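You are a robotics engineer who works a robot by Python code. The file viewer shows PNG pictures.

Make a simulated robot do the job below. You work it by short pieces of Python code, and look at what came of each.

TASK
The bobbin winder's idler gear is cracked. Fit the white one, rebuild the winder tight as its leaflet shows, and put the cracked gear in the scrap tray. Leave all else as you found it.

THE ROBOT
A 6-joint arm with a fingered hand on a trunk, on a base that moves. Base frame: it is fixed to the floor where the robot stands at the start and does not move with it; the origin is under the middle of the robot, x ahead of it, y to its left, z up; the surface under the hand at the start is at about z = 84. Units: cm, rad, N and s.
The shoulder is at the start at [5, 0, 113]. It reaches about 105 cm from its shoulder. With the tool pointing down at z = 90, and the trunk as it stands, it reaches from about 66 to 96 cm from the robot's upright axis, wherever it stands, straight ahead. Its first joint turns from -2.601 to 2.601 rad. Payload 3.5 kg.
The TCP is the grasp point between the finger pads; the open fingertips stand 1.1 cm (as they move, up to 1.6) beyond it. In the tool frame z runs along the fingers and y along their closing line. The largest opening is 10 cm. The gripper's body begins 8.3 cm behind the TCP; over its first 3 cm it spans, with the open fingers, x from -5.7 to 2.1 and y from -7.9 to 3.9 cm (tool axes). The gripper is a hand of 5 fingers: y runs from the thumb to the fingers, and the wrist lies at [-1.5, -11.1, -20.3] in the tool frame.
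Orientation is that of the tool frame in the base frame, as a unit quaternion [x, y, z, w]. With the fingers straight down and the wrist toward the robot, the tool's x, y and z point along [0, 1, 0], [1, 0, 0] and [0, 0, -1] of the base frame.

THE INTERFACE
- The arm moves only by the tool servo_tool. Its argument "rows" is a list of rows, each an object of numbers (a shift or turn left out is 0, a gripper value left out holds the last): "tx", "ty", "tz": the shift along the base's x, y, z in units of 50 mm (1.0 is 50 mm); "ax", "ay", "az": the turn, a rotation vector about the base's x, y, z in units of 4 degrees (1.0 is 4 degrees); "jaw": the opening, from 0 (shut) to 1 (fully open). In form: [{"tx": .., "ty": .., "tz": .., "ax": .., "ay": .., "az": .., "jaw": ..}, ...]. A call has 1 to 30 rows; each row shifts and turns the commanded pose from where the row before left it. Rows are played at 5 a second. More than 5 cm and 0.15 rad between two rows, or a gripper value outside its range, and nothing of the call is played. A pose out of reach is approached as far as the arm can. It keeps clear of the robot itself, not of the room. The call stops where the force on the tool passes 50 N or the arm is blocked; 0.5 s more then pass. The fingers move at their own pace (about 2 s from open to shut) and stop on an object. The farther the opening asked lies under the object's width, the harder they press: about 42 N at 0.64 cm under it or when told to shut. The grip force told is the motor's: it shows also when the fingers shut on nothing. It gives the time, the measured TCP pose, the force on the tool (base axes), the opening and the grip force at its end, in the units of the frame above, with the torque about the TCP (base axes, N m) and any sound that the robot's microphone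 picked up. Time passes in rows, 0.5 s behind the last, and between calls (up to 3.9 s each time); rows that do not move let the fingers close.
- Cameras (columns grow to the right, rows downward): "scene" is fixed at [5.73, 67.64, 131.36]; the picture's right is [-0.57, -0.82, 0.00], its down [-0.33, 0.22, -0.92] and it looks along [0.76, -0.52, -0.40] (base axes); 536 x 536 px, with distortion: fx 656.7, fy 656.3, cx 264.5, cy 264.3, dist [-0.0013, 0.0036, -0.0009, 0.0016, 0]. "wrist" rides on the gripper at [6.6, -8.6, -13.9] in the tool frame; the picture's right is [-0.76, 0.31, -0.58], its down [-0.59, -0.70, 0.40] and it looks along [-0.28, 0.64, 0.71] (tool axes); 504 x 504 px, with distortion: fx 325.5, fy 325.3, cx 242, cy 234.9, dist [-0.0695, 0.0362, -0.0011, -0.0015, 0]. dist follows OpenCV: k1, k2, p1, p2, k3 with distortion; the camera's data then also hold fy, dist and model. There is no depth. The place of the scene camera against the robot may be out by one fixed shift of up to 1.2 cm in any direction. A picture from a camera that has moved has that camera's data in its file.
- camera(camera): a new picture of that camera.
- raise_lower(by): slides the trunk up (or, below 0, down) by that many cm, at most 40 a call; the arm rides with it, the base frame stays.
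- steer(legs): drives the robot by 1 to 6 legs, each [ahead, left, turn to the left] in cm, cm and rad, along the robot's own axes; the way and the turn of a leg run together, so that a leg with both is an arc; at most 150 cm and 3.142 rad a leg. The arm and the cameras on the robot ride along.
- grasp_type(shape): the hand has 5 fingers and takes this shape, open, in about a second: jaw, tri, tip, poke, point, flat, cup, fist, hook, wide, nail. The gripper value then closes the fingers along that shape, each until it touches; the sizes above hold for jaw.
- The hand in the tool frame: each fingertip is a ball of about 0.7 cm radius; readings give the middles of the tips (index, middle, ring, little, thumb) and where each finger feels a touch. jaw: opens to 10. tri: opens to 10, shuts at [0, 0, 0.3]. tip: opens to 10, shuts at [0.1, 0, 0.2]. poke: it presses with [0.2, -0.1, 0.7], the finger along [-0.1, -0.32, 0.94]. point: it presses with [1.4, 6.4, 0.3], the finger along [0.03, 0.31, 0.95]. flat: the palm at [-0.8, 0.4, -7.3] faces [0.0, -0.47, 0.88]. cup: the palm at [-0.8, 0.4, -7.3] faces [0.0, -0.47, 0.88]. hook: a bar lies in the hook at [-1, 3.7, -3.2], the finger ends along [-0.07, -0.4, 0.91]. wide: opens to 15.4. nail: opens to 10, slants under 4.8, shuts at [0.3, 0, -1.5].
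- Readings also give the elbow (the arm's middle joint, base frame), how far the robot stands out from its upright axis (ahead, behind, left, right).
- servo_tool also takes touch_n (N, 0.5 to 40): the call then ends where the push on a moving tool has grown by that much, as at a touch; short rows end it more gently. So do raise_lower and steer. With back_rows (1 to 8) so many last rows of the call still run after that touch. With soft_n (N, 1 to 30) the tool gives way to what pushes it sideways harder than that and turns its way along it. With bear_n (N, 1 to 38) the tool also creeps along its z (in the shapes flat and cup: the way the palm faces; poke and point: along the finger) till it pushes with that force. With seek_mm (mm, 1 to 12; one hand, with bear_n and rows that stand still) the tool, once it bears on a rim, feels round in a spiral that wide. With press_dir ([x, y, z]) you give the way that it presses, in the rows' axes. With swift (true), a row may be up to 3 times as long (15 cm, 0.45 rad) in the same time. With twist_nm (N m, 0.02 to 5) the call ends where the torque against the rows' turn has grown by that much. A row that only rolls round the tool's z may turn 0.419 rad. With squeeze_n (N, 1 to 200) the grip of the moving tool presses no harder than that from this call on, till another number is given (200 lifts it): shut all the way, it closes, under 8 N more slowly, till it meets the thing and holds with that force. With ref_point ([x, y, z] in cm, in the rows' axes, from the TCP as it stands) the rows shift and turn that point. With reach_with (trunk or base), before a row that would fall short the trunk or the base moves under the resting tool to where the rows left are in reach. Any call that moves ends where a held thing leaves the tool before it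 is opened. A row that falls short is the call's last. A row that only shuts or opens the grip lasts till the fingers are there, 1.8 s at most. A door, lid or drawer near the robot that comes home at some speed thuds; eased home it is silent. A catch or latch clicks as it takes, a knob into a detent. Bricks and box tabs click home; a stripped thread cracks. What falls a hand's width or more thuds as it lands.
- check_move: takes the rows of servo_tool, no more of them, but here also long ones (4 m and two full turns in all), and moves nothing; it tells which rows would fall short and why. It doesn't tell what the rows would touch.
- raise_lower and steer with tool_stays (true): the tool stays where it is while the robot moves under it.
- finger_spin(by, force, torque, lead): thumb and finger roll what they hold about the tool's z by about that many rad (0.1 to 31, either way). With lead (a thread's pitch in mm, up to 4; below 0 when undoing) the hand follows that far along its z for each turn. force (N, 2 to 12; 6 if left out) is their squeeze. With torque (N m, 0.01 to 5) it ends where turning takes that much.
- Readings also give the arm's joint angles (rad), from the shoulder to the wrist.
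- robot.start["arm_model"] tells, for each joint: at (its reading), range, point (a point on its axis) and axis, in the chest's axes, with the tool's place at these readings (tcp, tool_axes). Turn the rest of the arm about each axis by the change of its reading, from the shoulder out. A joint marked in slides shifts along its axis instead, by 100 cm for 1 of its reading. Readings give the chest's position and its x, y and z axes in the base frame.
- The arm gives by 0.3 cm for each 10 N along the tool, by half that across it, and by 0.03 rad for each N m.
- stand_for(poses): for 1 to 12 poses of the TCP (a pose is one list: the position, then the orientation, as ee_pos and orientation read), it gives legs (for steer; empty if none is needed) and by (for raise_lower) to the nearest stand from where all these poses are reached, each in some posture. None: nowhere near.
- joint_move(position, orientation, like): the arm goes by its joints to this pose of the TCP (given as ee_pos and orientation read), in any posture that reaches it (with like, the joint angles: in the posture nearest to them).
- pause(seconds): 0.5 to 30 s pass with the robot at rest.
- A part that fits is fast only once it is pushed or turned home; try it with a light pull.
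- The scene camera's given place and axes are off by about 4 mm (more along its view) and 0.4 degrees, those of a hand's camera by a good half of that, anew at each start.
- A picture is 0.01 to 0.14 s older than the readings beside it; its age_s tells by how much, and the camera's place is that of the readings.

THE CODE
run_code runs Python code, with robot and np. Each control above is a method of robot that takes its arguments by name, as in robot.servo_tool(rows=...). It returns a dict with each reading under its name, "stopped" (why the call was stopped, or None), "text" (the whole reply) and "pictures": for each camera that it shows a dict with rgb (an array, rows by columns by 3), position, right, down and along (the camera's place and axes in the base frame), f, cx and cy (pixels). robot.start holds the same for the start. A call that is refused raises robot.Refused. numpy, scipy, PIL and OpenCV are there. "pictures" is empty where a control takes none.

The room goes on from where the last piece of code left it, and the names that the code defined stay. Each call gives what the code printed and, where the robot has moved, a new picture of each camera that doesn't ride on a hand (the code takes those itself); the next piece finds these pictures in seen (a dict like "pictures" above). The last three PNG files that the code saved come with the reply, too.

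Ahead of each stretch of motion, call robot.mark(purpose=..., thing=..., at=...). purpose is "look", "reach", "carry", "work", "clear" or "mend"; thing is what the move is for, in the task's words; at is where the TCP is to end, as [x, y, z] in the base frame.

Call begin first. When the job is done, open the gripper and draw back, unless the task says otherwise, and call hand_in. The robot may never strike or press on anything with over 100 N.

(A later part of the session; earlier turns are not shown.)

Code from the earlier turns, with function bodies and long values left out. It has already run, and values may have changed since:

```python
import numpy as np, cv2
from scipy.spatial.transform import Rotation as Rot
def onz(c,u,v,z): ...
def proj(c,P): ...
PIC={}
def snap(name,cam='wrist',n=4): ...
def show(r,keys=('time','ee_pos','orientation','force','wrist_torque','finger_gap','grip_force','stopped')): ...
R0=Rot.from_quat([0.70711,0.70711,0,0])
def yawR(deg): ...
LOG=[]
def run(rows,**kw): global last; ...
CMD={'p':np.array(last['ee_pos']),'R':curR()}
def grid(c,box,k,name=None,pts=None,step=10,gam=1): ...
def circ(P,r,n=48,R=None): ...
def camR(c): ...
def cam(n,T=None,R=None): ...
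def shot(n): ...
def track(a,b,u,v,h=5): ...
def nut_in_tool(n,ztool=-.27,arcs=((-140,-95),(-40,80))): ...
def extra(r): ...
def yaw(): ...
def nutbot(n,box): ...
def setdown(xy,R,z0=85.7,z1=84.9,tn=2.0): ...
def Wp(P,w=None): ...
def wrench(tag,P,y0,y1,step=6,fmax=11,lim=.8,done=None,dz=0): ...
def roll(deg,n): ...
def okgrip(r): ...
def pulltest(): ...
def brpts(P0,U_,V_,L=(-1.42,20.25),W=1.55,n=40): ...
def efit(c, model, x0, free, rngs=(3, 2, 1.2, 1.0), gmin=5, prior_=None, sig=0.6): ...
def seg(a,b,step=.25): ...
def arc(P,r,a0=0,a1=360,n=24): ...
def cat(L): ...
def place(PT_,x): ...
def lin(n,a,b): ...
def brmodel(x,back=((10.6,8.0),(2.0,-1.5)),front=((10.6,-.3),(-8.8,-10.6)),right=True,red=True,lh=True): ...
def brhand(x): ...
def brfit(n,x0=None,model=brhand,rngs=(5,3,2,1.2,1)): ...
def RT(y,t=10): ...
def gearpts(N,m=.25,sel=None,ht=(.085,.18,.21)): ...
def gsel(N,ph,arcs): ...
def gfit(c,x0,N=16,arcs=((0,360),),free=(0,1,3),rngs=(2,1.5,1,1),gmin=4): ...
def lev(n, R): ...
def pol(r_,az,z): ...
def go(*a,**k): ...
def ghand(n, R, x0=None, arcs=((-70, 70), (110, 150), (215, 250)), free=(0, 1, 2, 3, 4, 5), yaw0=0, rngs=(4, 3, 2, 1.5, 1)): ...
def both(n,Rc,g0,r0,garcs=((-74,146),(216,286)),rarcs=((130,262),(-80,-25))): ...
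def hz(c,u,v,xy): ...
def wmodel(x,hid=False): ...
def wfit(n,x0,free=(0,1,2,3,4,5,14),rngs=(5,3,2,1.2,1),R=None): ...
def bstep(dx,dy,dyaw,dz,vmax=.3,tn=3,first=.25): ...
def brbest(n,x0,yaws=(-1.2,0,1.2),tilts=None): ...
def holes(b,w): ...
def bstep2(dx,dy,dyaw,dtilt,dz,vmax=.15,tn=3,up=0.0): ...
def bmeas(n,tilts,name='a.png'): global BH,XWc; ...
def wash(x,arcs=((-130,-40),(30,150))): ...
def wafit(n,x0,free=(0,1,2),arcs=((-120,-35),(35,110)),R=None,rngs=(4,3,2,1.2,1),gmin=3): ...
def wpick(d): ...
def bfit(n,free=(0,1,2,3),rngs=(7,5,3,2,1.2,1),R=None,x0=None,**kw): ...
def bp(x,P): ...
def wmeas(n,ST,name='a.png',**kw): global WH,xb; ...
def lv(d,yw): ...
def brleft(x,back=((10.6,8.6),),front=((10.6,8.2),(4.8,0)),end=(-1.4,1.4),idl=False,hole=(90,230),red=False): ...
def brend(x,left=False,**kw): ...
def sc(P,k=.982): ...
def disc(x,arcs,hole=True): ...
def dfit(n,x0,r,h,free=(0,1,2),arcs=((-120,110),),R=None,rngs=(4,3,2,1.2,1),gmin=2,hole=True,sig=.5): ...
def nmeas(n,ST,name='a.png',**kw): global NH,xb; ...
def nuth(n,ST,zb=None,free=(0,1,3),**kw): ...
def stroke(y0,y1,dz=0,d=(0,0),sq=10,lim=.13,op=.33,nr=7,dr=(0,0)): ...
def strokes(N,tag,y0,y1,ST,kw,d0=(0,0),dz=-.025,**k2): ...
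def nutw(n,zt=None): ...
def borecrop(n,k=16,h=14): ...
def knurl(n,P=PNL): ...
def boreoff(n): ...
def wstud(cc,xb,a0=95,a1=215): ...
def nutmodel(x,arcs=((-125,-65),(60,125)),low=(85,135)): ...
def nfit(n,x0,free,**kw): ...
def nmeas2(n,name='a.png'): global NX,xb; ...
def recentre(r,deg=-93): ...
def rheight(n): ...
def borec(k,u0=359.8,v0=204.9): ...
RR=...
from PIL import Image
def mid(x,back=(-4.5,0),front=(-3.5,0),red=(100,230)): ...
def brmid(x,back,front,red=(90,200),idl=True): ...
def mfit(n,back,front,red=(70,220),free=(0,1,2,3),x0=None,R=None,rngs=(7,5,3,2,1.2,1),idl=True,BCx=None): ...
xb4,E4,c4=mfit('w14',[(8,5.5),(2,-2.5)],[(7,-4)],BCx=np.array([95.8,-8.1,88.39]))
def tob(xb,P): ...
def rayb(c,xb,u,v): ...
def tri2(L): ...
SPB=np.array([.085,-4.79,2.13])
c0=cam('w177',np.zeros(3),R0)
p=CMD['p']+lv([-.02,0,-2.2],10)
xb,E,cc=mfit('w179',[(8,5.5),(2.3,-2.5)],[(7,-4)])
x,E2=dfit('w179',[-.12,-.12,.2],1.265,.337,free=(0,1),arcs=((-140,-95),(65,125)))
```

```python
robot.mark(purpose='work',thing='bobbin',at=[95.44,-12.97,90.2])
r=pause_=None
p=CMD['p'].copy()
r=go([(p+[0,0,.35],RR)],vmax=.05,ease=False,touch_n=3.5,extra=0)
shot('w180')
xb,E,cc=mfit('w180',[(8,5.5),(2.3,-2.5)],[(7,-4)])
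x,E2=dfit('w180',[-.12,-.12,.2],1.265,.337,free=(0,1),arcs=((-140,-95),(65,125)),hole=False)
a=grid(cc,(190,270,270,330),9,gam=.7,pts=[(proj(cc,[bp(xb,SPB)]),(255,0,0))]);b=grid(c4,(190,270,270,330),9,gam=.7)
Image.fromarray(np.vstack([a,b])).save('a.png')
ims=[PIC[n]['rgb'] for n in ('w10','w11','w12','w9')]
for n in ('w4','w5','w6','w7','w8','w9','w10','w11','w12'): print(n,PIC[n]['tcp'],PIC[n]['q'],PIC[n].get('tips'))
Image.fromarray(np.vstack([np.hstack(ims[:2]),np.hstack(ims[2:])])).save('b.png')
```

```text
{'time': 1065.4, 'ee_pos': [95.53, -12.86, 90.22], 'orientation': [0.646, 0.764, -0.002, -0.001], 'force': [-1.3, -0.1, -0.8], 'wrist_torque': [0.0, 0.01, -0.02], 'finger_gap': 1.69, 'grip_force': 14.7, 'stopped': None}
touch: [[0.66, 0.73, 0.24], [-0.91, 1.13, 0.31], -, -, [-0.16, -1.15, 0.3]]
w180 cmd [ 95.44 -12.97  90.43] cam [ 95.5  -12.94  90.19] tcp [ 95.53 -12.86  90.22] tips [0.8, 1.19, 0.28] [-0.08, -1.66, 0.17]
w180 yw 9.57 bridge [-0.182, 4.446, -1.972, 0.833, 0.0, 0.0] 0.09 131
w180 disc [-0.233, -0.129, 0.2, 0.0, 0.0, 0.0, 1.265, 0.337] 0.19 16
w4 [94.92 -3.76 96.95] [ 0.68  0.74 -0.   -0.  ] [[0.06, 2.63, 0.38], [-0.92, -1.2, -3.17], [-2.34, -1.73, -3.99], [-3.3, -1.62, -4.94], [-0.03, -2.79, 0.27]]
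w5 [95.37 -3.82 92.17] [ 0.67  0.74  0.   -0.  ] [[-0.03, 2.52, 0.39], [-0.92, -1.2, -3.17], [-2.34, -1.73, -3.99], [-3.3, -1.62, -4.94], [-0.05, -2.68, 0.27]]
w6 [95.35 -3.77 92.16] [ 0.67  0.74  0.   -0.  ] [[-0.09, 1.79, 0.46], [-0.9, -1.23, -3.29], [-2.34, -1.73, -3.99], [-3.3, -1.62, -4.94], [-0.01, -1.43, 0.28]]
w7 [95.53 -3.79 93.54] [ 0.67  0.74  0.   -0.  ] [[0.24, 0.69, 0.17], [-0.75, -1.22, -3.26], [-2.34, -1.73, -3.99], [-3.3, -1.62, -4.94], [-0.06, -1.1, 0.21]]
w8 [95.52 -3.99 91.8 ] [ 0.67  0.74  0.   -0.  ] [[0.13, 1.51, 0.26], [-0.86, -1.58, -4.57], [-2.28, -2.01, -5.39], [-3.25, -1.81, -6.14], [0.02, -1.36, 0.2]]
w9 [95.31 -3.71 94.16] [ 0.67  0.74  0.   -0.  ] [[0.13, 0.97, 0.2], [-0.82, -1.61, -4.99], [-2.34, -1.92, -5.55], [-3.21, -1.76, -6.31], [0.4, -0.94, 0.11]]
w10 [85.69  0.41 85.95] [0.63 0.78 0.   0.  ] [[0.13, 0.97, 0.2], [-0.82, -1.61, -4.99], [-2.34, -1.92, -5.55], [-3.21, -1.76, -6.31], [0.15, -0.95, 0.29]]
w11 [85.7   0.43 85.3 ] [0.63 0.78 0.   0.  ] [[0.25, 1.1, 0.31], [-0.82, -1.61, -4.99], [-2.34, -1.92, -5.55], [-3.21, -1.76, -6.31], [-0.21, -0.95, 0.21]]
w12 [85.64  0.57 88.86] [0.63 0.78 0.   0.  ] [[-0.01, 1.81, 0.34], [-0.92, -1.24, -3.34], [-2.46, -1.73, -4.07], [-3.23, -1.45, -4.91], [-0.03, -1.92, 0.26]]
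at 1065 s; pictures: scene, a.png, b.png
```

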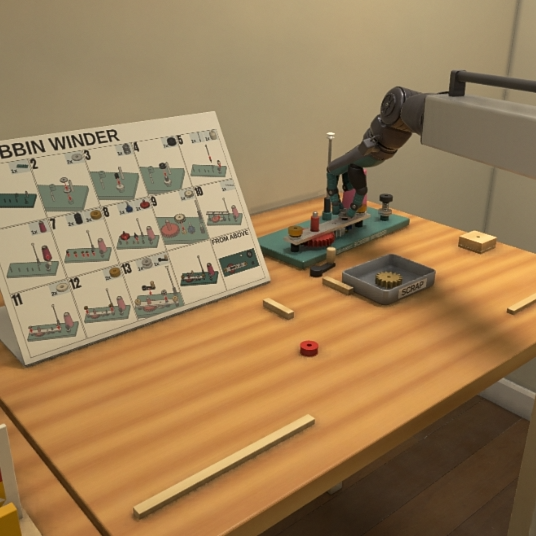

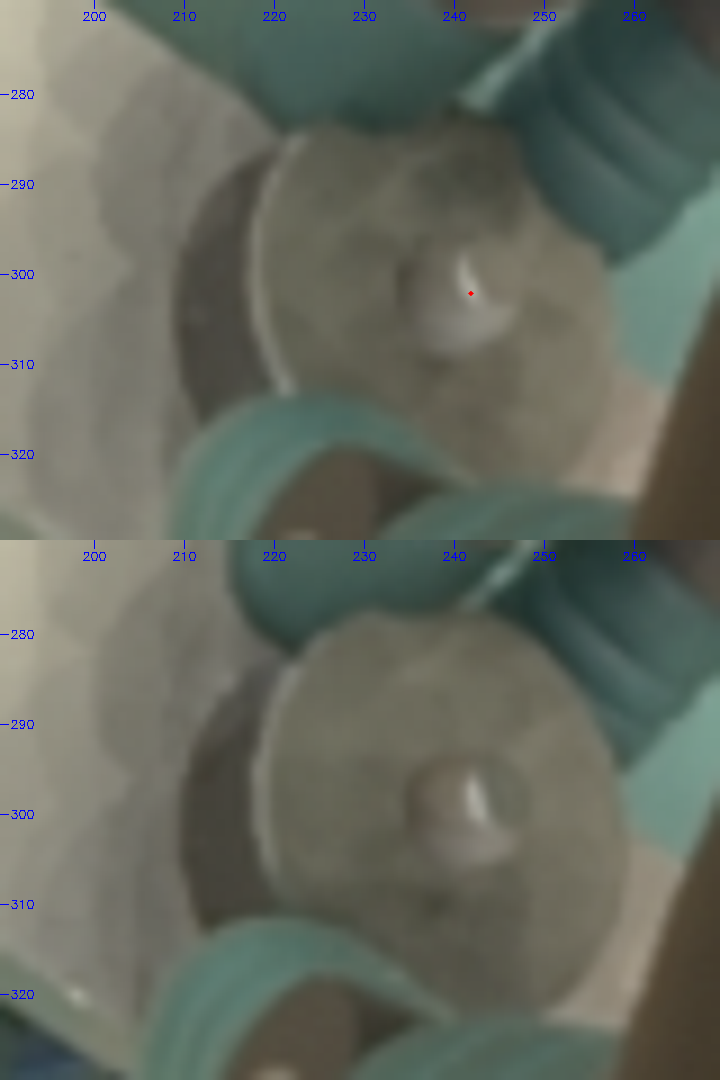

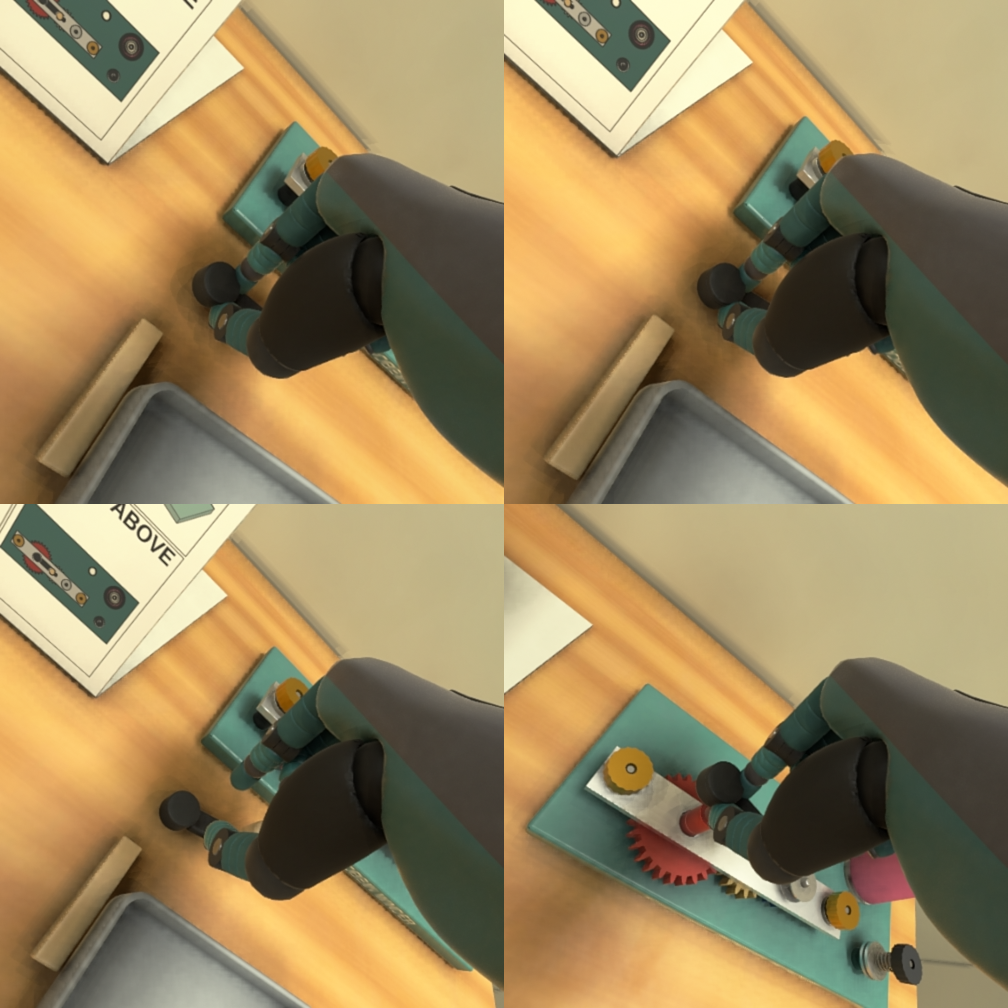

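```python
r=robot.pause(seconds=1);print(r['text'])
shot('w181')
a=grid(cam('w181'),(190,270,270,330),9,gam=.7);b=grid(cam('w179'),(190,270,270,330),9,gam=.7)
Image.fromarray(np.vstack([a,b])).save('a.png')
ims=[PIC[n]['rgb'] for n in ('w4','w5','w6','w8')]
Image.fromarray(np.vstack([np.hstack(ims[:2]),np.hstack(ims[2:])])).save('b.png')
snap('s91','scene',n=16)
grid(PIC['s91'],(280,190,400,300),8,'c.png',gam=.8)
for L in LOG[:26]: print(L['time'],L['ee_pos'],L['force'],L['finger_gap'],L['grip_force'],L['shape'],[l for l in L['text'].split('\n') if l.startswith('heard')],(L['stopped'] or '')[:50])
```

```text
time: 1066.4
ee_pos: [95.54, -12.84, 90.22]
orientation: [0.646, 0.764, -0.002, -0.001]
force: [-1.7, -0.7, -1.5]
mean force: [-1.98, -1.27, -2.01]
wrist_torque: [-0.03, 0.0, -0.02]
finger_gap: 1.64
grip_force: 14.9
shape: tri
fingertips: [[0.8, 1.19, 0.28], [-1.0, 1.5, 0.39], [-2.35, -1.88, -5.46], [-3.21, -1.75, -6.31], [-0.1, -1.67, 0.32]]
touch: [[0.61, 0.8, 0.33], [-0.92, 1.13, 0.42], -, -, [-0.17, -1.25, 0.36]]
joint angles: [0.223, 1.538, 0.0, 0.25, 0.283, -0.953, -0.483]
elbow: [75.02, -13.75, 110.87]
trunk travel left (down, up): [-62.5, 8.5]
robot x, y, heading: [8.87, 0.08, -0.0]
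stands out: [92.1, 31.6, 31.0, 31.0]
chest position: [8.75, 0.06, 112.91]
chest axes: [[1.0, -0.0001, 0.0003], [0.0001, 1.0, -0.0002], [-0.0003, 0.0002, 1.0]]
w181 cmd [ 95.44 -12.97  90.43] cam [ 95.52 -12.92  90.19] tcp [ 95.53 -12.86  90.22] tips [0.8, 1.19, 0.28] [-0.08, -1.66, 0.17]
5.1 [74.46, 20.01, 106.16] [-1.3, -0.5, 0.7] 5.26 0.0 tip [] 
8.3 [88.46, -8.13, 102.9] [-0.7, -0.5, -0.4] 3.6 0.0 tip [] 
9.7 [94.92, -3.76, 96.95] [-0.5, -0.4, 0.2] 3.6 0.1 tip [] 
12.3 [95.37, -3.82, 92.17] [0.5, 0.1, -0.2] 3.33 0.0 tip [] 
13.6 [95.35, -3.77, 92.16] [-0.5, -0.3, 0.7] 1.99 6.7 tip [] 
15.4 [95.53, -3.79, 93.54] [0.7, -0.2, 0.0] 0.73 0.0 tip [] stopped in row 6: the held thing left the tool; th
16.5 [95.53, -3.78, 93.54] [0.3, 1.0, -1.0] 3.3 0.1 tip [] 
17.9 [95.46, -3.88, 91.81] [0.8, -0.6, -0.2] 3.33 0.1 tip [] 
20.0 [95.52, -3.99, 91.8] [0.9, -3.0, -0.3] 1.84 30.2 tip [] 
22.5 [95.31, -3.71, 94.16] [0.2, -0.2, -0.2] 0.86 14.0 tip ['heard: pop'] 
24.7 [85.69, 0.41, 85.95] [-0.1, 0.7, 0.4] 0.76 13.7 tip [] 
27.5 [85.7, 0.43, 85.3] [0.1, -0.6, -0.2] 0.66 16.1 tip [] stopped in row 11: the force on the tool changed b
30.3 [85.64, 0.57, 88.86] [0.1, 0.1, -0.5] 2.26 0.0 tip [] 
33.8 [96.25, -12.66, 92.59] [-0.3, -0.8, -1.1] 3.76 0.1 tri [] 
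35.5 [96.24, -12.49, 89.87] [-0.4, 0.0, 0.0] 3.76 0.0 tri [] 
37.9 [96.26, -12.5, 89.91] [2.8, -0.6, 0.1] 1.71 14.2 tri [] 
40.4 [96.31, -12.42, 92.35] [0.3, 0.0, 0.5] 1.49 10.4 tri ['heard: pop'] 
42.4 [86.93, -15.4, 85.67] [0.7, -0.1, 0.5] 1.48 10.2 tri [] 
45.0 [86.95, -15.63, 85.17] [-0.8, -0.2, 1.0] 1.76 11.9 tri [] stopped in row 10: the force on the tool changed b
47.4 [86.86, -15.5, 87.98] [-0.1, 0.4, 0.6] 3.57 0.0 tri [] 
49.0 [89.92, -5.88, 95.16] [-0.1, 1.1, 0.3] 3.57 0.0 tri [] 
52.2 [95.0, 1.5, 92.65] [0.4, 0.3, 0.6] 3.85 0.1 tip [] 
53.7 [95.04, 1.64, 90.11] [-0.3, -1.2, -0.2] 4.01 0.0 tip [] 
117.6 [95.02, 1.69, 89.86] [-0.2, -0.5, -1.3] 2.81 0.0 tip [] 
119.3 [95.05, 1.71, 89.85] [0.0, 1.9, 0.0] 2.55 9.1 tip [] 
120.0 [95.04, 1.72, 89.87] [0.9, 1.0, -0.3] 2.53 8.9 tip []
at 1066 s; pictures: scene, a.png, b.png, c.png
```

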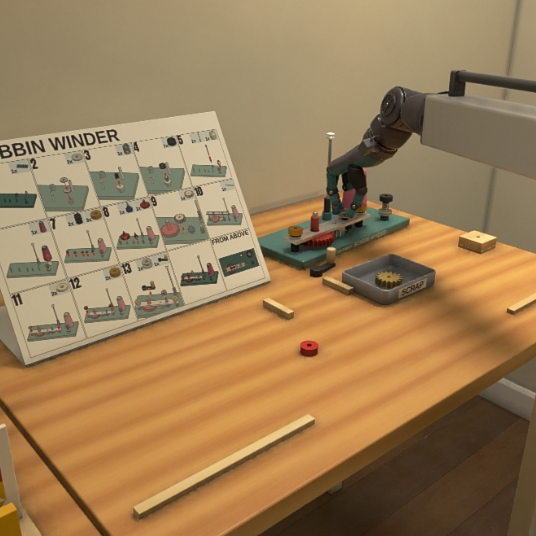

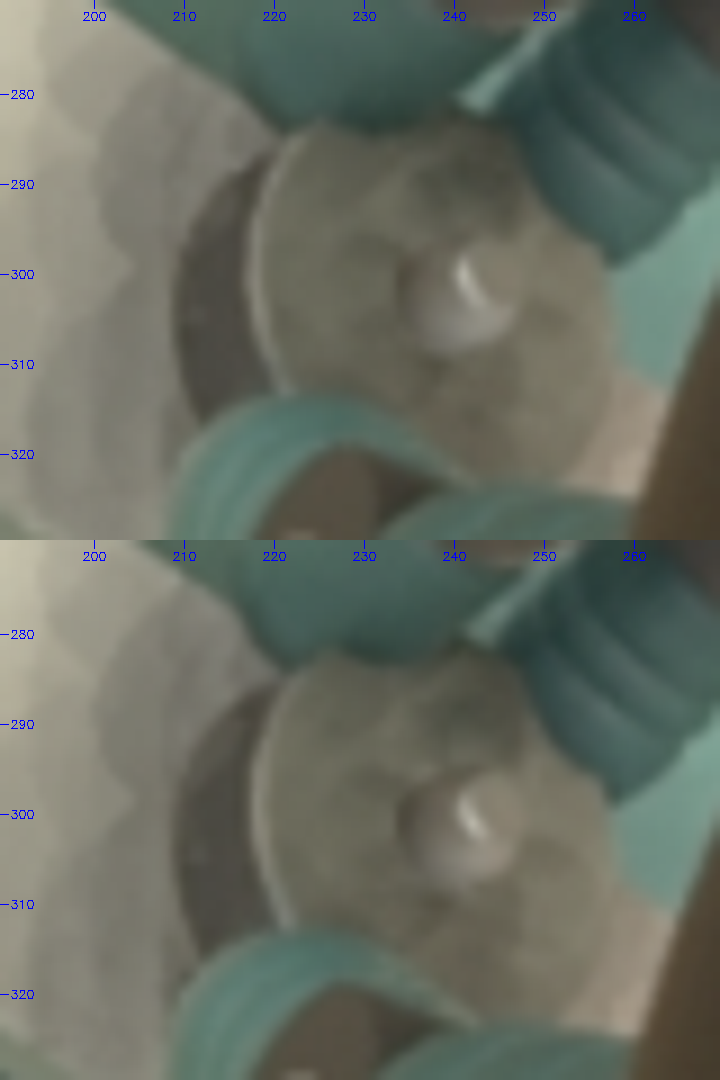

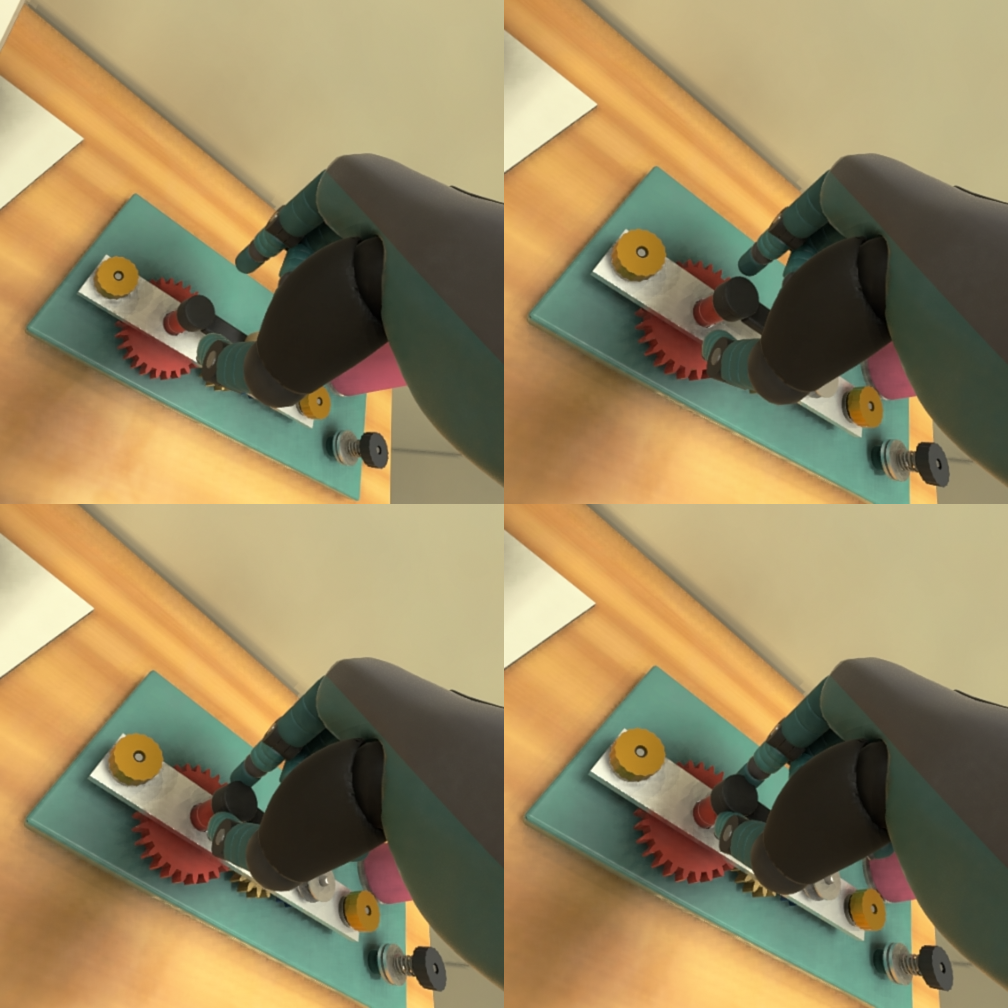

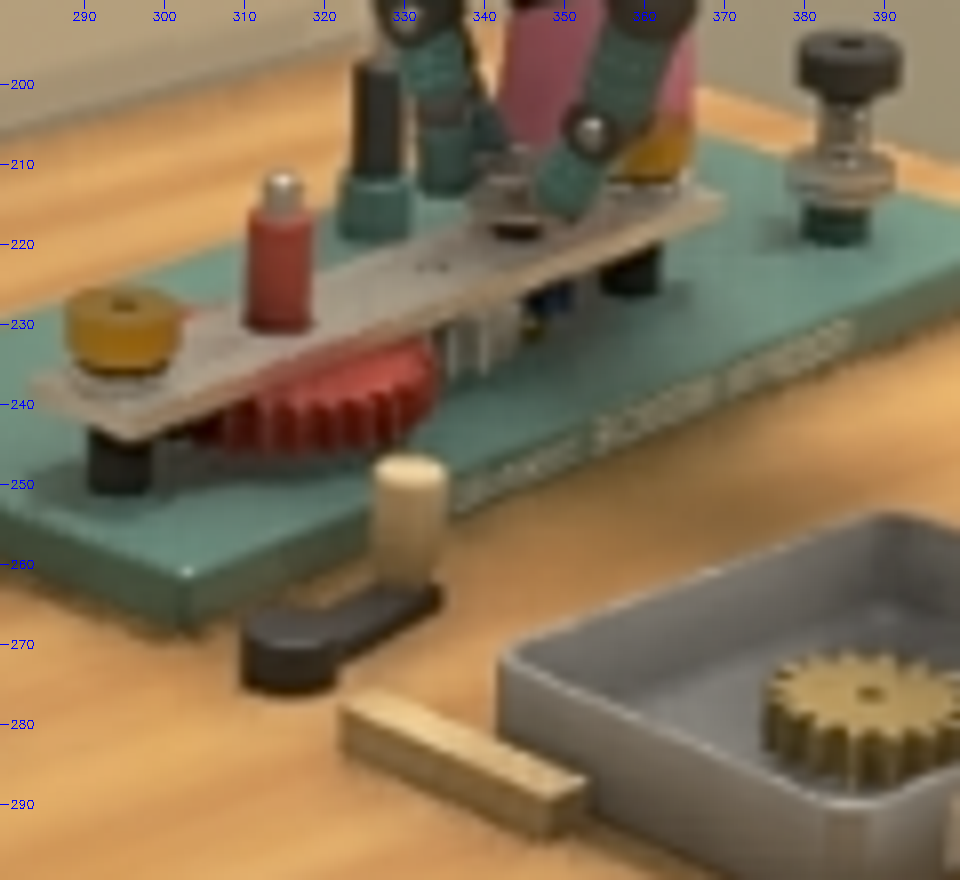

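```python
names=[n for n in PIC if n.startswith('w') and '_' not in n and n[1:].isdigit() and int(n[1:])>=100]
tiles=[];keep=[]
for n in names:
    try: c=cam(n)
    except Exception as e: continue
    uv=proj(c,[[85.3,1.8,85.3]])[0]
    X=(np.array([85.3,1.8,85.3])-c['position'])@c['along']
    if X>5 and 30<uv[0]<474 and 30<uv[1]<474:
        keep.append((n,uv.round()))
print(len(keep),[(n,uv.tolist()) for n,uv in keep])
sel=keep[-24:]
for n,uv in sel:
    a=np.pad(PIC[n]['rgb'],((80,80),(80,80),(0,0)));u,v=int(uv[0]),int(uv[1]);t=cv2.resize(a[v:v+160,u:u+160],(200,200)).copy();cv2.putText(t,n,(2,14),0,.5,(0,0,255),1);tiles.append(t)
while len(tiles)%6: tiles.append(np.zeros((200,200,3),np.uint8))
Image.fromarray(np.vstack([np.hstack(tiles[i:i+6]) for i in range(0,len(tiles),6)])).save('a.png')
```

```text
22 [('w101', [197.0, 126.0]), ('w102', [196.0, 168.0]), ('w112', [359.0, 320.0]), ('w113', [373.0, 315.0]), ('w114', [341.0, 323.0]), ('w134', [45.0, 351.0]), ('w135', [60.0, 345.0]), ('w136', [61.0, 344.0]), ('w137', [61.0, 342.0]), ('w138', [61.0, 346.0]), ('w139', [91.0, 189.0]), ('w140', [105.0, 165.0]), ('w141', [89.0, 199.0]), ('w142', [58.0, 295.0]), ('w143', [67.0, 291.0]), ('w144', [66.0, 288.0]), ('w145', [67.0, 285.0]), ('w146', [168.0, 458.0]), ('w151', [70.0, 387.0]), ('w152', [70.0, 384.0]), ('w154', [71.0, 385.0]), ('w156', [116.0, 416.0])]
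at 1066 s; pictures: a.png
```

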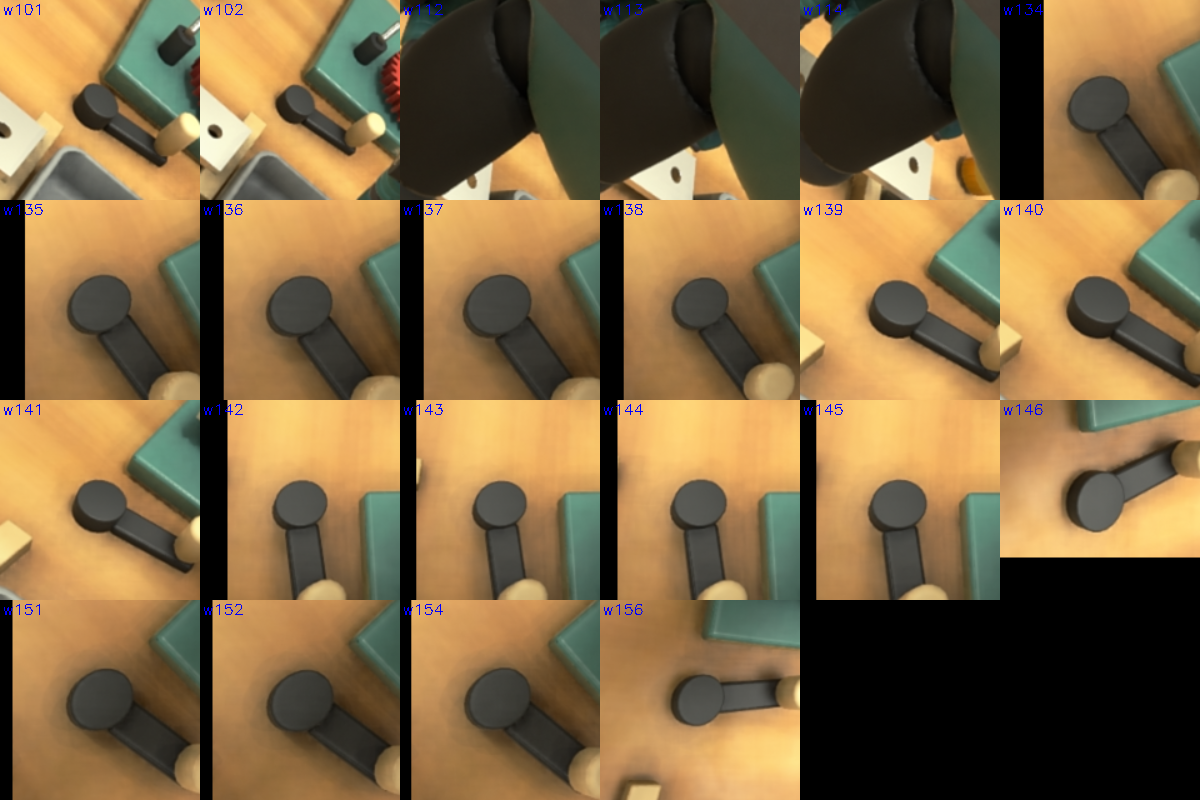

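```python
def ortho(c,z,x0=81,x1=91,y0=-5,y1=6,k=45):
    xs=np.arange(x1,x0,-1/k);ys=np.arange(y1,y0,-1/k);X,Y=np.meshgrid(xs,ys,indexing='ij')
    uv=proj(c,np.c_[X.ravel(),Y.ravel(),np.full(X.size,z)]).reshape(*X.shape,2).astype(np.float32)
    im=cv2.remap(c['rgb'],uv[...,0],uv[...,1],cv2.INTER_CUBIC);im=(255*(im/255.)**.7).astype(np.uint8)
    for x in range(x0+1,x1): r=int((x1-x)*k);cv2.line(im,(0,r),(im.shape[1],r),(0,0,255),1) if x%2==0 else None;cv2.putText(im,str(x),(0,r),0,.4,(0,0,255),1)
    for y in range(y0+1,y1): r=int((y1-y)*k);cv2.line(im,(r,0),(r,im.shape[0]),(0,0,255),1) if y%2==0 else None;cv2.putText(im,str(y),(r,12),0,.4,(0,0,255),1)
    return im
Image.fromarray(np.vstack([np.hstack([ortho(cam(n),z) for z in (85.35,85.86)]) for n in ('w156','w145')])).save('a.png')
HB=[]
for n in ('w156','w145','w141','w139','w146','w138','w154'):
    c=cam(n);x,E,e,m=efit(c,lambda x:place(cat([arc([0,0,0],x[6],-40,250,40)]),x),[85.3,1.8,85.35,0,0,0,1.1],[0,1,6],rngs=(5,3,2,1.2,1),gmin=3);print(n,x[:3],x[6],round(e,2),m,c['position'])
```

```text
w156 [85.34  1.97 85.35] 1.156315809484184 0.36 26 [ 84.26   8.07 107.12]
w145 [85.3   1.65 85.35] 1.0675771445259985 0.13 37 [ 83.34  -4.03 104.3 ]
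w141 [85.33  1.75 85.35] 1.0666705166540464 0.09 39 [ 75.51  -2.6  102.64]
w139 [85.27  1.71 85.35] 1.0668558832428081 0.1 39 [ 75.96  -2.55 101.04]
w146 [85.24  1.77 85.35] 1.058500152677312 0.19 38 [ 87.99  10.25 104.21]
w138 [85.3   1.61 85.35] 1.1520230138522904 0.33 38 [ 81.72   0.12 106.27]
w154 [85.3   1.86 85.35] 1.145360607656939 0.28 32 [ 82.32   2.82 103.65]
at 1066 s; pictures: a.png
```

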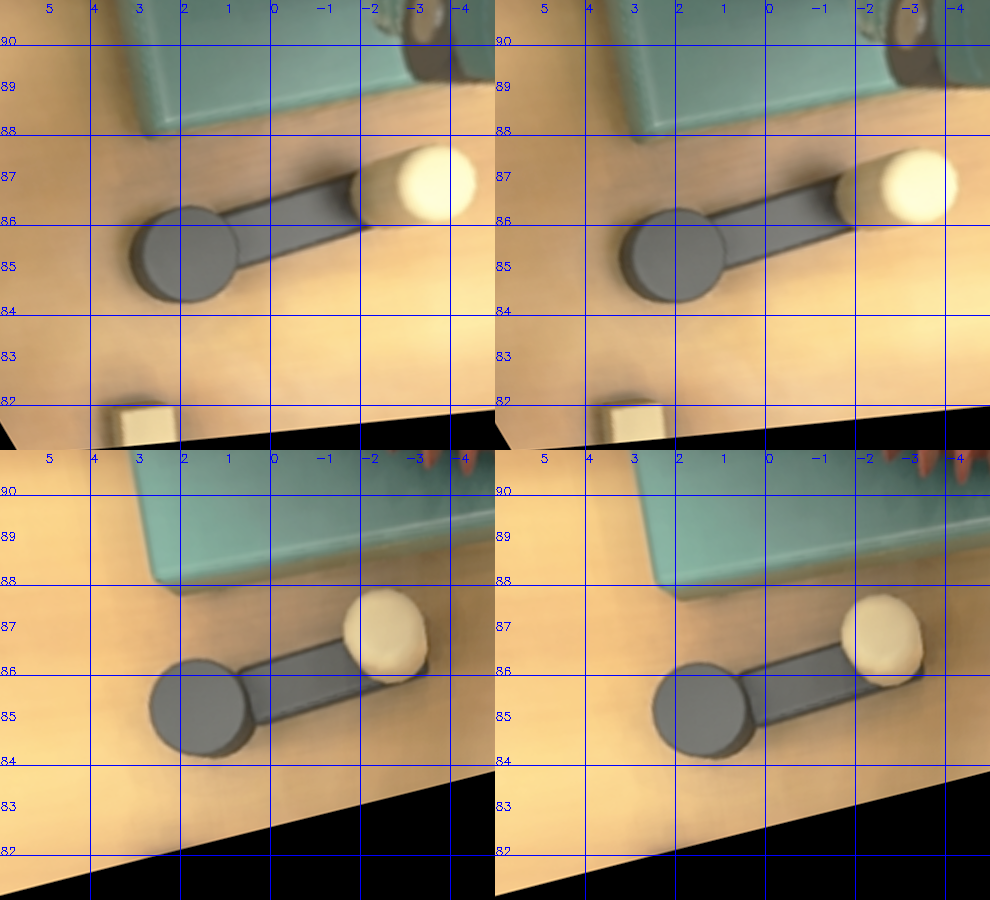

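```python
for L in LOG:
    if L['shape']=='tri' and L['grip_force']<1: print(L['time'],L['finger_gap'],L['fingertips'][0],L['fingertips'][1],L['fingertips'][4])
robot.mark(purpose='clear',thing='bobbin',at=[95.4,-12.9,93.0])
p=CMD['p'].copy()
r=go([(p+[0,0,-.25],RR)],jaw=.29,vmax=.1,ease=False,extra=2)
print(r['fingertips'],r.get('touch'))
```

```text
33.8 3.76 [0.87, 2.63, 0.37] [-0.92, 2.64, 0.37] [-0.01, -2.7, 0.3]
35.5 3.76 [0.87, 2.63, 0.37] [-0.92, 2.64, 0.37] [-0.01, -2.7, 0.3]
47.4 3.57 [0.87, 2.35, 0.42] [-0.95, 2.38, 0.34] [-0.05, -2.47, 0.25]
49.0 3.57 [0.87, 2.35, 0.42] [-0.95, 2.38, 0.34] [-0.05, -2.47, 0.25]
130.8 3.55 [0.87, 2.5, 0.32] [-0.93, 2.53, 0.36] [0.1, -2.63, 0.36]
144.4 5.26 [0.89, 3.71, 0.36] [-0.87, 3.19, 0.38] [-0.02, -2.84, 0.28]
147.0 4.25 [0.84, 2.79, 0.42] [-0.84, 2.79, 0.49] [-0.02, -2.84, 0.28]
179.8 3.47 [0.93, 2.51, 0.39] [-0.89, 2.36, 0.41] [0.07, -2.49, 0.27]
188.9 4.12 [0.9, 2.69, 0.4] [-0.85, 2.69, 0.37] [-0.22, -3.04, 0.28]
190.8 4.02 [0.9, 2.69, 0.4] [-0.85, 2.69, 0.37] [0.03, -2.86, 0.27]
193.2 3.32 [0.81, 2.26, 0.42] [-0.93, 2.42, 0.46] [-0.04, -2.47, 0.31]
202.3 3.64 [0.91, 2.46, 0.42] [-0.86, 2.45, 0.4] [-0.05, -2.59, 0.34]
438.2 3.39 [0.8, 2.45, 0.38] [-0.87, 2.44, 0.32] [-0.06, -2.42, 0.41]
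439.7 3.39 [0.8, 2.45, 0.38] [-0.87, 2.44, 0.32] [-0.06, -2.42, 0.41]
451.5 3.36 [0.86, 2.49, 0.39] [-0.97, 2.52, 0.36] [-0.03, -2.6, 0.3]
453.9 3.09 [0.97, 2.41, 0.39] [-0.83, 2.22, 0.37] [0.04, -2.41, 0.23]
575.9 3.46 [0.91, 2.45, 0.47] [-0.89, 2.56, 0.44] [0.0, -2.56, 0.34]
577.3 3.46 [0.91, 2.45, 0.47] [-0.89, 2.56, 0.44] [0.0, -2.56, 0.34]
777.4 3.44 [0.94, 2.37, 0.35] [-0.89, 2.45, 0.29] [0.01, -2.61, 0.28]
778.6 3.37 [0.94, 2.37, 0.35] [-0.89, 2.45, 0.29] [0.06, -2.5, 0.29]
780.2 3.36 [0.94, 2.37, 0.35] [-0.89, 2.45, 0.29] [0.06, -2.5, 0.29]
914.4 3.52 [0.89, 2.43, 0.36] [-0.89, 2.38, 0.48] [0.03, -2.49, 0.24]
915.8 3.52 [0.89, 2.43, 0.36] [-0.89, 2.38, 0.48] [0.03, -2.49, 0.24]
919.0 3.52 [0.89, 2.43, 0.36] [-0.89, 2.38, 0.48] [0.03, -2.49, 0.24]
920.5 3.52 [0.89, 2.43, 0.36] [-0.89, 2.38, 0.48] [0.03, -2.49, 0.24]
935.6 3.51 [0.92, 2.41, 0.33] [-0.91, 2.39, 0.41] [-0.05, -2.46, 0.31]
936.9 3.51 [0.92, 2.41, 0.33] [-0.91, 2.39, 0.41] [-0.05, -2.46, 0.31]
1014.6 2.12 [0.96, 1.6, 0.42] [-0.91, 1.63, 0.37] [0.05, -2.1, 0.31]
1050.0 3.59 [0.98, 2.37, 0.4] [-0.85, 2.38, 0.34] [-0.03, -2.59, 0.39]
1051.4 3.59 [0.98, 2.37, 0.4] [-0.85, 2.38, 0.34] [-0.03, -2.59, 0.39]
1053.0 3.59 [0.98, 2.37, 0.4] [-0.85, 2.38, 0.34] [-0.03, -2.59, 0.39]
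1054.7 3.59 [0.98, 2.37, 0.4] [-0.85, 2.38, 0.34] [-0.03, -2.59, 0.39]
{'time': 1068.5, 'ee_pos': [95.5, -12.93, 90.27], 'orientation': [0.646, 0.764, -0.002, -0.001], 'force': [0.4, -0.3, 1.0], 'wrist_torque': [-0.03, -0.02, -0.03], 'finger_gap': 2.99, 'grip_force': 0.1, 'stopped': None}
mean force: [0.09, 0.25, 0.33]
[[0.75, 2.07, 0.31], [-0.89, 2.21, 0.43], [-2.25, -1.7, -4.03], [-3.27, -1.64, -4.86], [0.04, -2.27, 0.34]] None
at 1069 s; pictures: scene
```

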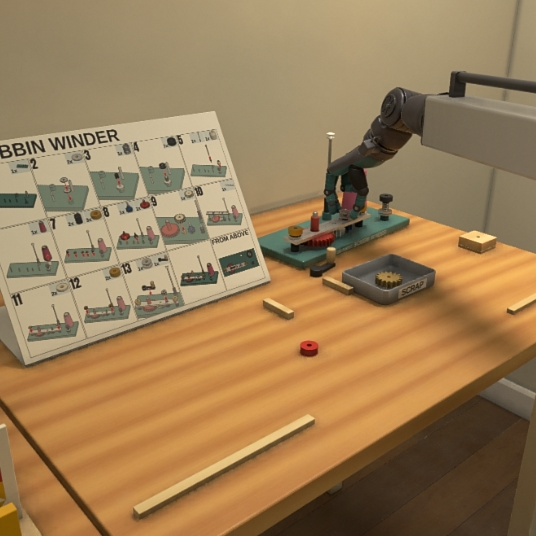

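```python
p=CMD['p'].copy()
r=go([(p+[0,0,2.2],RR)],vmax=1.2,touch_n=4,quiet=True)
if not r['stopped']:
    HUB=np.array([85.3,1.72,85.35]);YW=12;RR=yawR(YW)
    tgt=np.r_[(HUB+lv([-.28,0,0],YW))[:2],87.4]
    robot.mark(purpose='reach',thing='crank',at=[tgt[0],tgt[1],85.3])
    r=go([([93.6,-11.2,93.6],yawR(10.3)),([86.3,0.2,92.0],yawR(11.8)),(tgt+[0,0,2.2],RR),(tgt,RR)],jaw=.24,vmax=2.2,extra=1)
    c=shot('w182');print(r['fingertips'])
    cc=cam('w182',np.zeros(3),R0)
    x,E,e,m=efit(cc,lambda x:place(cat([arc([0,0,0],x[6],-40,140,30)]),x),[.28,0,-2.05,0,0,0,1.067],[0,1],rngs=(5,3,2,1.2,1),gmin=3);print(x,e,m)
    grid(cc,(150,220,310,360),6,'a.png',gam=.6,pts=[(E,(255,0,255)),(proj(cc,circ(x[:3],1.067)),(0,255,0))])
```

```text
{'time': 1072.5, 'ee_pos': [84.95, 1.81, 87.27], 'orientation': [0.632, 0.775, -0.001, 0.0], 'force': [-0.3, -0.4, -0.2], 'wrist_torque': [0.01, -0.02, 0.03], 'finger_gap': 2.7, 'grip_force': 0.0, 'stopped': None}
w182 cmd [85.03  1.66 87.4 ] cam [84.89  1.71 87.11] tcp [84.95  1.81 87.27] tips [0.77, 1.89, 0.27] [0.03, -1.96, 0.19]
[[0.77, 1.89, 0.27], [-0.89, 1.98, 0.44], [-2.25, -1.7, -4.03], [-3.27, -1.64, -4.86], [0.03, -1.96, 0.19]]
[ 0.56 -0.13 -2.05  0.    0.    0.    1.07] 0.12861705766355983 28
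at 1073 s; pictures: scene, a.png
```

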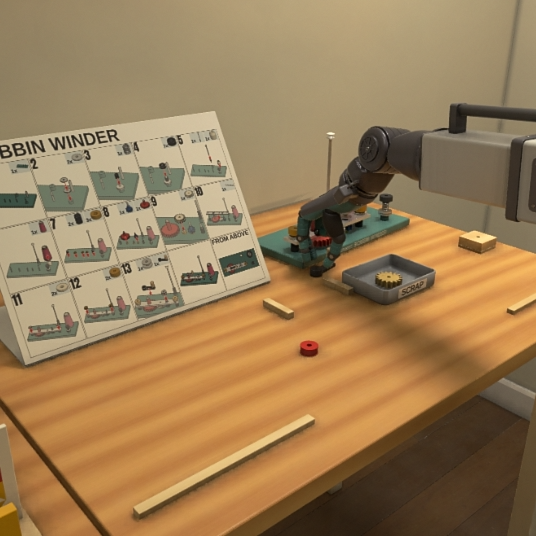

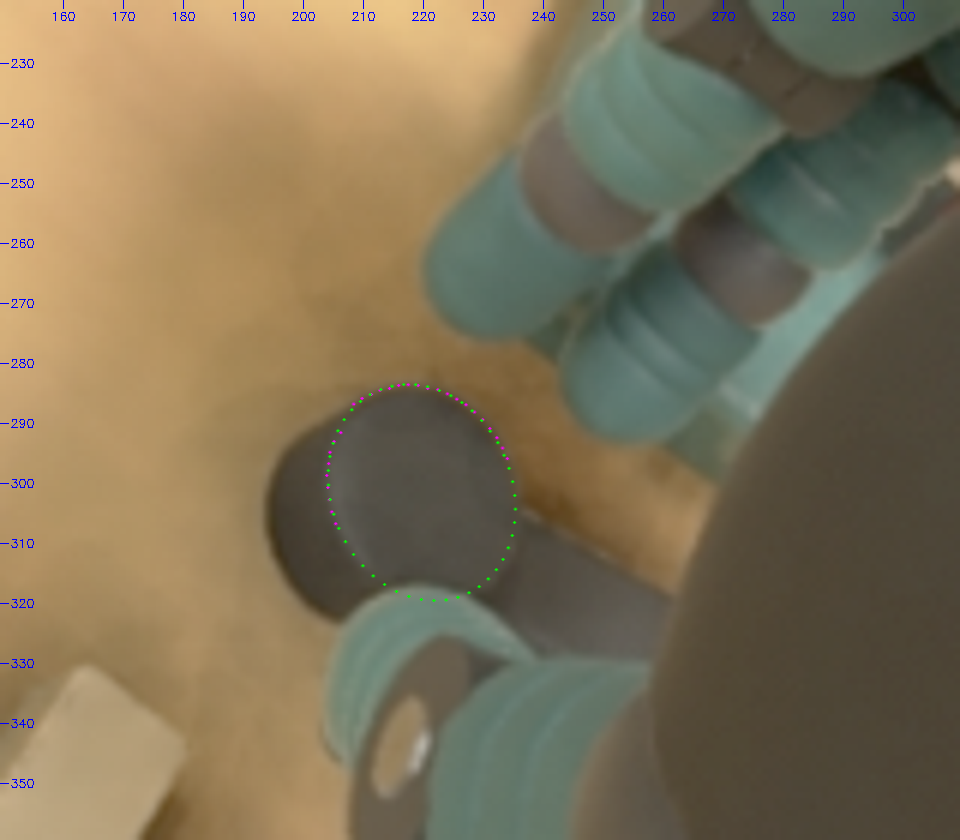

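```python
p=CMD['p'].copy();q=p+lv([.15,-.02,0],YW)
r=go([(q+[0,0,-.6],RR),(np.r_[q[:2],85.38],RR)],vmax=.3,ease=False,touch_n=2.5)
c=shot('w183');print(r['fingertips'])
cc=cam('w183',np.zeros(3),R0)
x,E,e,m=efit(cc,lambda x:place(cat([arc([0,0,0],x[6],40,140,30)]),x),[.28,0,85.35-c['T'][2],0,0,0,1.067],[0,1],rngs=(5,3,2,1.2,1),gmin=3);print(x,e,m)
grid(cc,(150,220,310,360),6,'a.png',gam=.6,pts=[(E,(255,0,255)),(proj(cc,circ(x[:3],1.067)),(0,255,0))])
```

```text
{'time': 1074.7, 'ee_pos': [85.08, 1.94, 85.52], 'orientation': [0.632, 0.775, -0.001, 0.0], 'force': [-2.3, 0.7, 1.0], 'wrist_torque': [0.02, -0.06, 0.0], 'finger_gap': 2.57, 'grip_force': 0.0, 'stopped': "stopped in row 7: the force on the tool changed by as much as was asked; the commanded pose now lies on the row's line, as far along as the tool got"}
touch: [-, [-0.88, 2.97, -0.23], -, -, -]
w183 cmd [85.18  1.67 85.54] cam [85.35  1.86 85.57] tcp [85.08  1.94 85.52] tips [0.77, 1.89, 0.27] [0.03, -1.96, 0.19]
[[0.77, 1.89, 0.27], [-0.86, 1.74, 0.4], [-2.25, -1.7, -4.03], [-3.27, -1.64, -4.86], [0.03, -1.96, 0.19]]
[-0.   -0.05 -0.19  0.    0.    0.    1.07] 0.086271504791022 26
at 1075 s; pictures: scene, a.png
```

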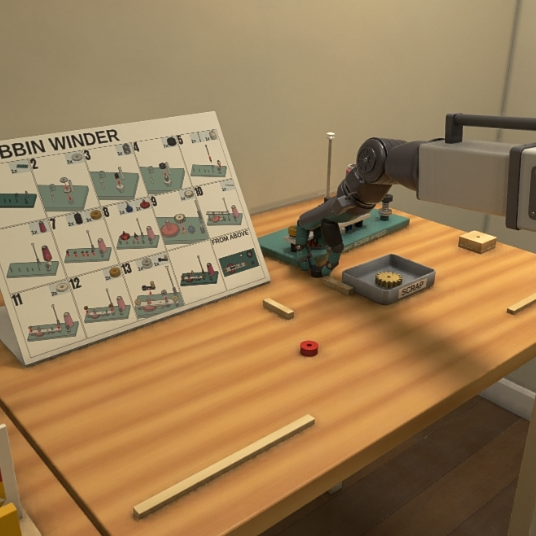

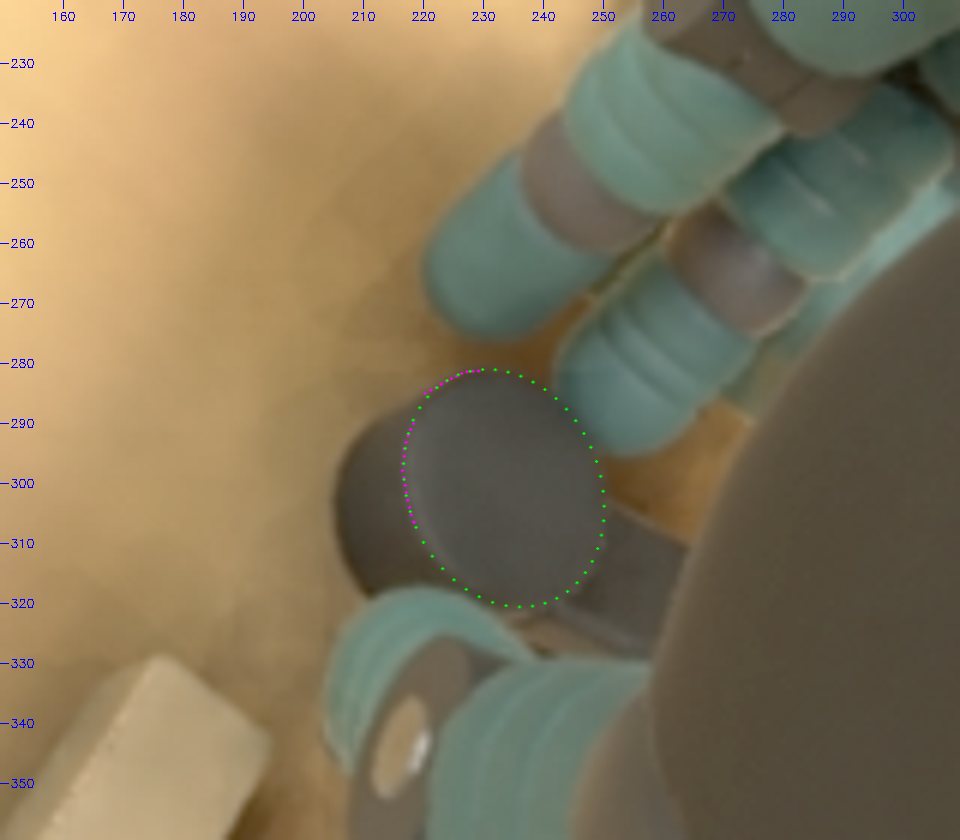

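```python
p=CMD['p'].copy();q=p+lv([-.2,0,-.22],YW)
r=go([(q,RR)],vmax=.15,ease=False)
print(r['fingertips'])
r=run([{'jaw':0.0},{},{}],squeeze_n=18);show(r);print(r.get('touch'),r['fingertips'])
c=shot('w184')
cc=cam('w184',np.zeros(3),R0)
x,E,e,m=efit(cc,lambda x:place(cat([arc([0,0,0],x[6],50,140,20),arc([0,0,0],x[6],-130,-50,12)]),x),[0,0,85.35-c['T'][2],0,0,0,1.067],[0,1],rngs=(4,3,2,1.2,1),gmin=2);print(x,e,m)
grid(cc,(170,240,290,350),8,'a.png',gam=.6,pts=[(E,(255,0,255)),(proj(cc,circ(x[:3],1.067)),(0,255,0))])
```

```text
{'time': 1075.5, 'ee_pos': [84.98, 1.74, 85.53], 'orientation': [0.632, 0.775, 0.001, 0.003], 'force': [-1.7, -0.2, 5.3], 'wrist_torque': [0.01, -0.23, -0.02], 'finger_gap': 2.68, 'grip_force': 0.1, 'stopped': None}
touch: [-, [-0.9, 3.19, -0.36], -, -, -]
[[0.77, 1.89, 0.27], [-0.85, 1.86, 0.43], [-2.25, -1.7, -4.03], [-3.27, -1.64, -4.86], [0.03, -1.96, 0.19]]
{'time': 1077.0, 'ee_pos': [85.01, 1.8, 85.29], 'orientation': [0.632, 0.775, -0.001, 0.0], 'force': [0.0, -0.1, 0.8], 'wrist_torque': [0.04, -0.03, -0.03], 'finger_gap': 1.78, 'grip_force': 18.2, 'stopped': None}
[[0.66, 0.84, 0.26], [-0.65, 1.0, 0.16], None, None, [0.02, -1.05, 0.19]] [[0.81, 1.22, 0.31], [-0.94, 1.45, 0.25], [-2.34, -1.76, -4.27], [-3.28, -1.61, -4.97], [0.03, -1.55, 0.24]]
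w184 cmd [84.98  1.63 85.32] cam [85.16  1.89 85.25] tcp [85.01  1.8  85.29] tips [0.81, 1.22, 0.31] [0.03, -1.55, 0.24]
[-0.06 -0.13  0.06  0.    0.    0.    1.07] 0.23605968362949514 26
at 1077 s; pictures: scene, a.png
```

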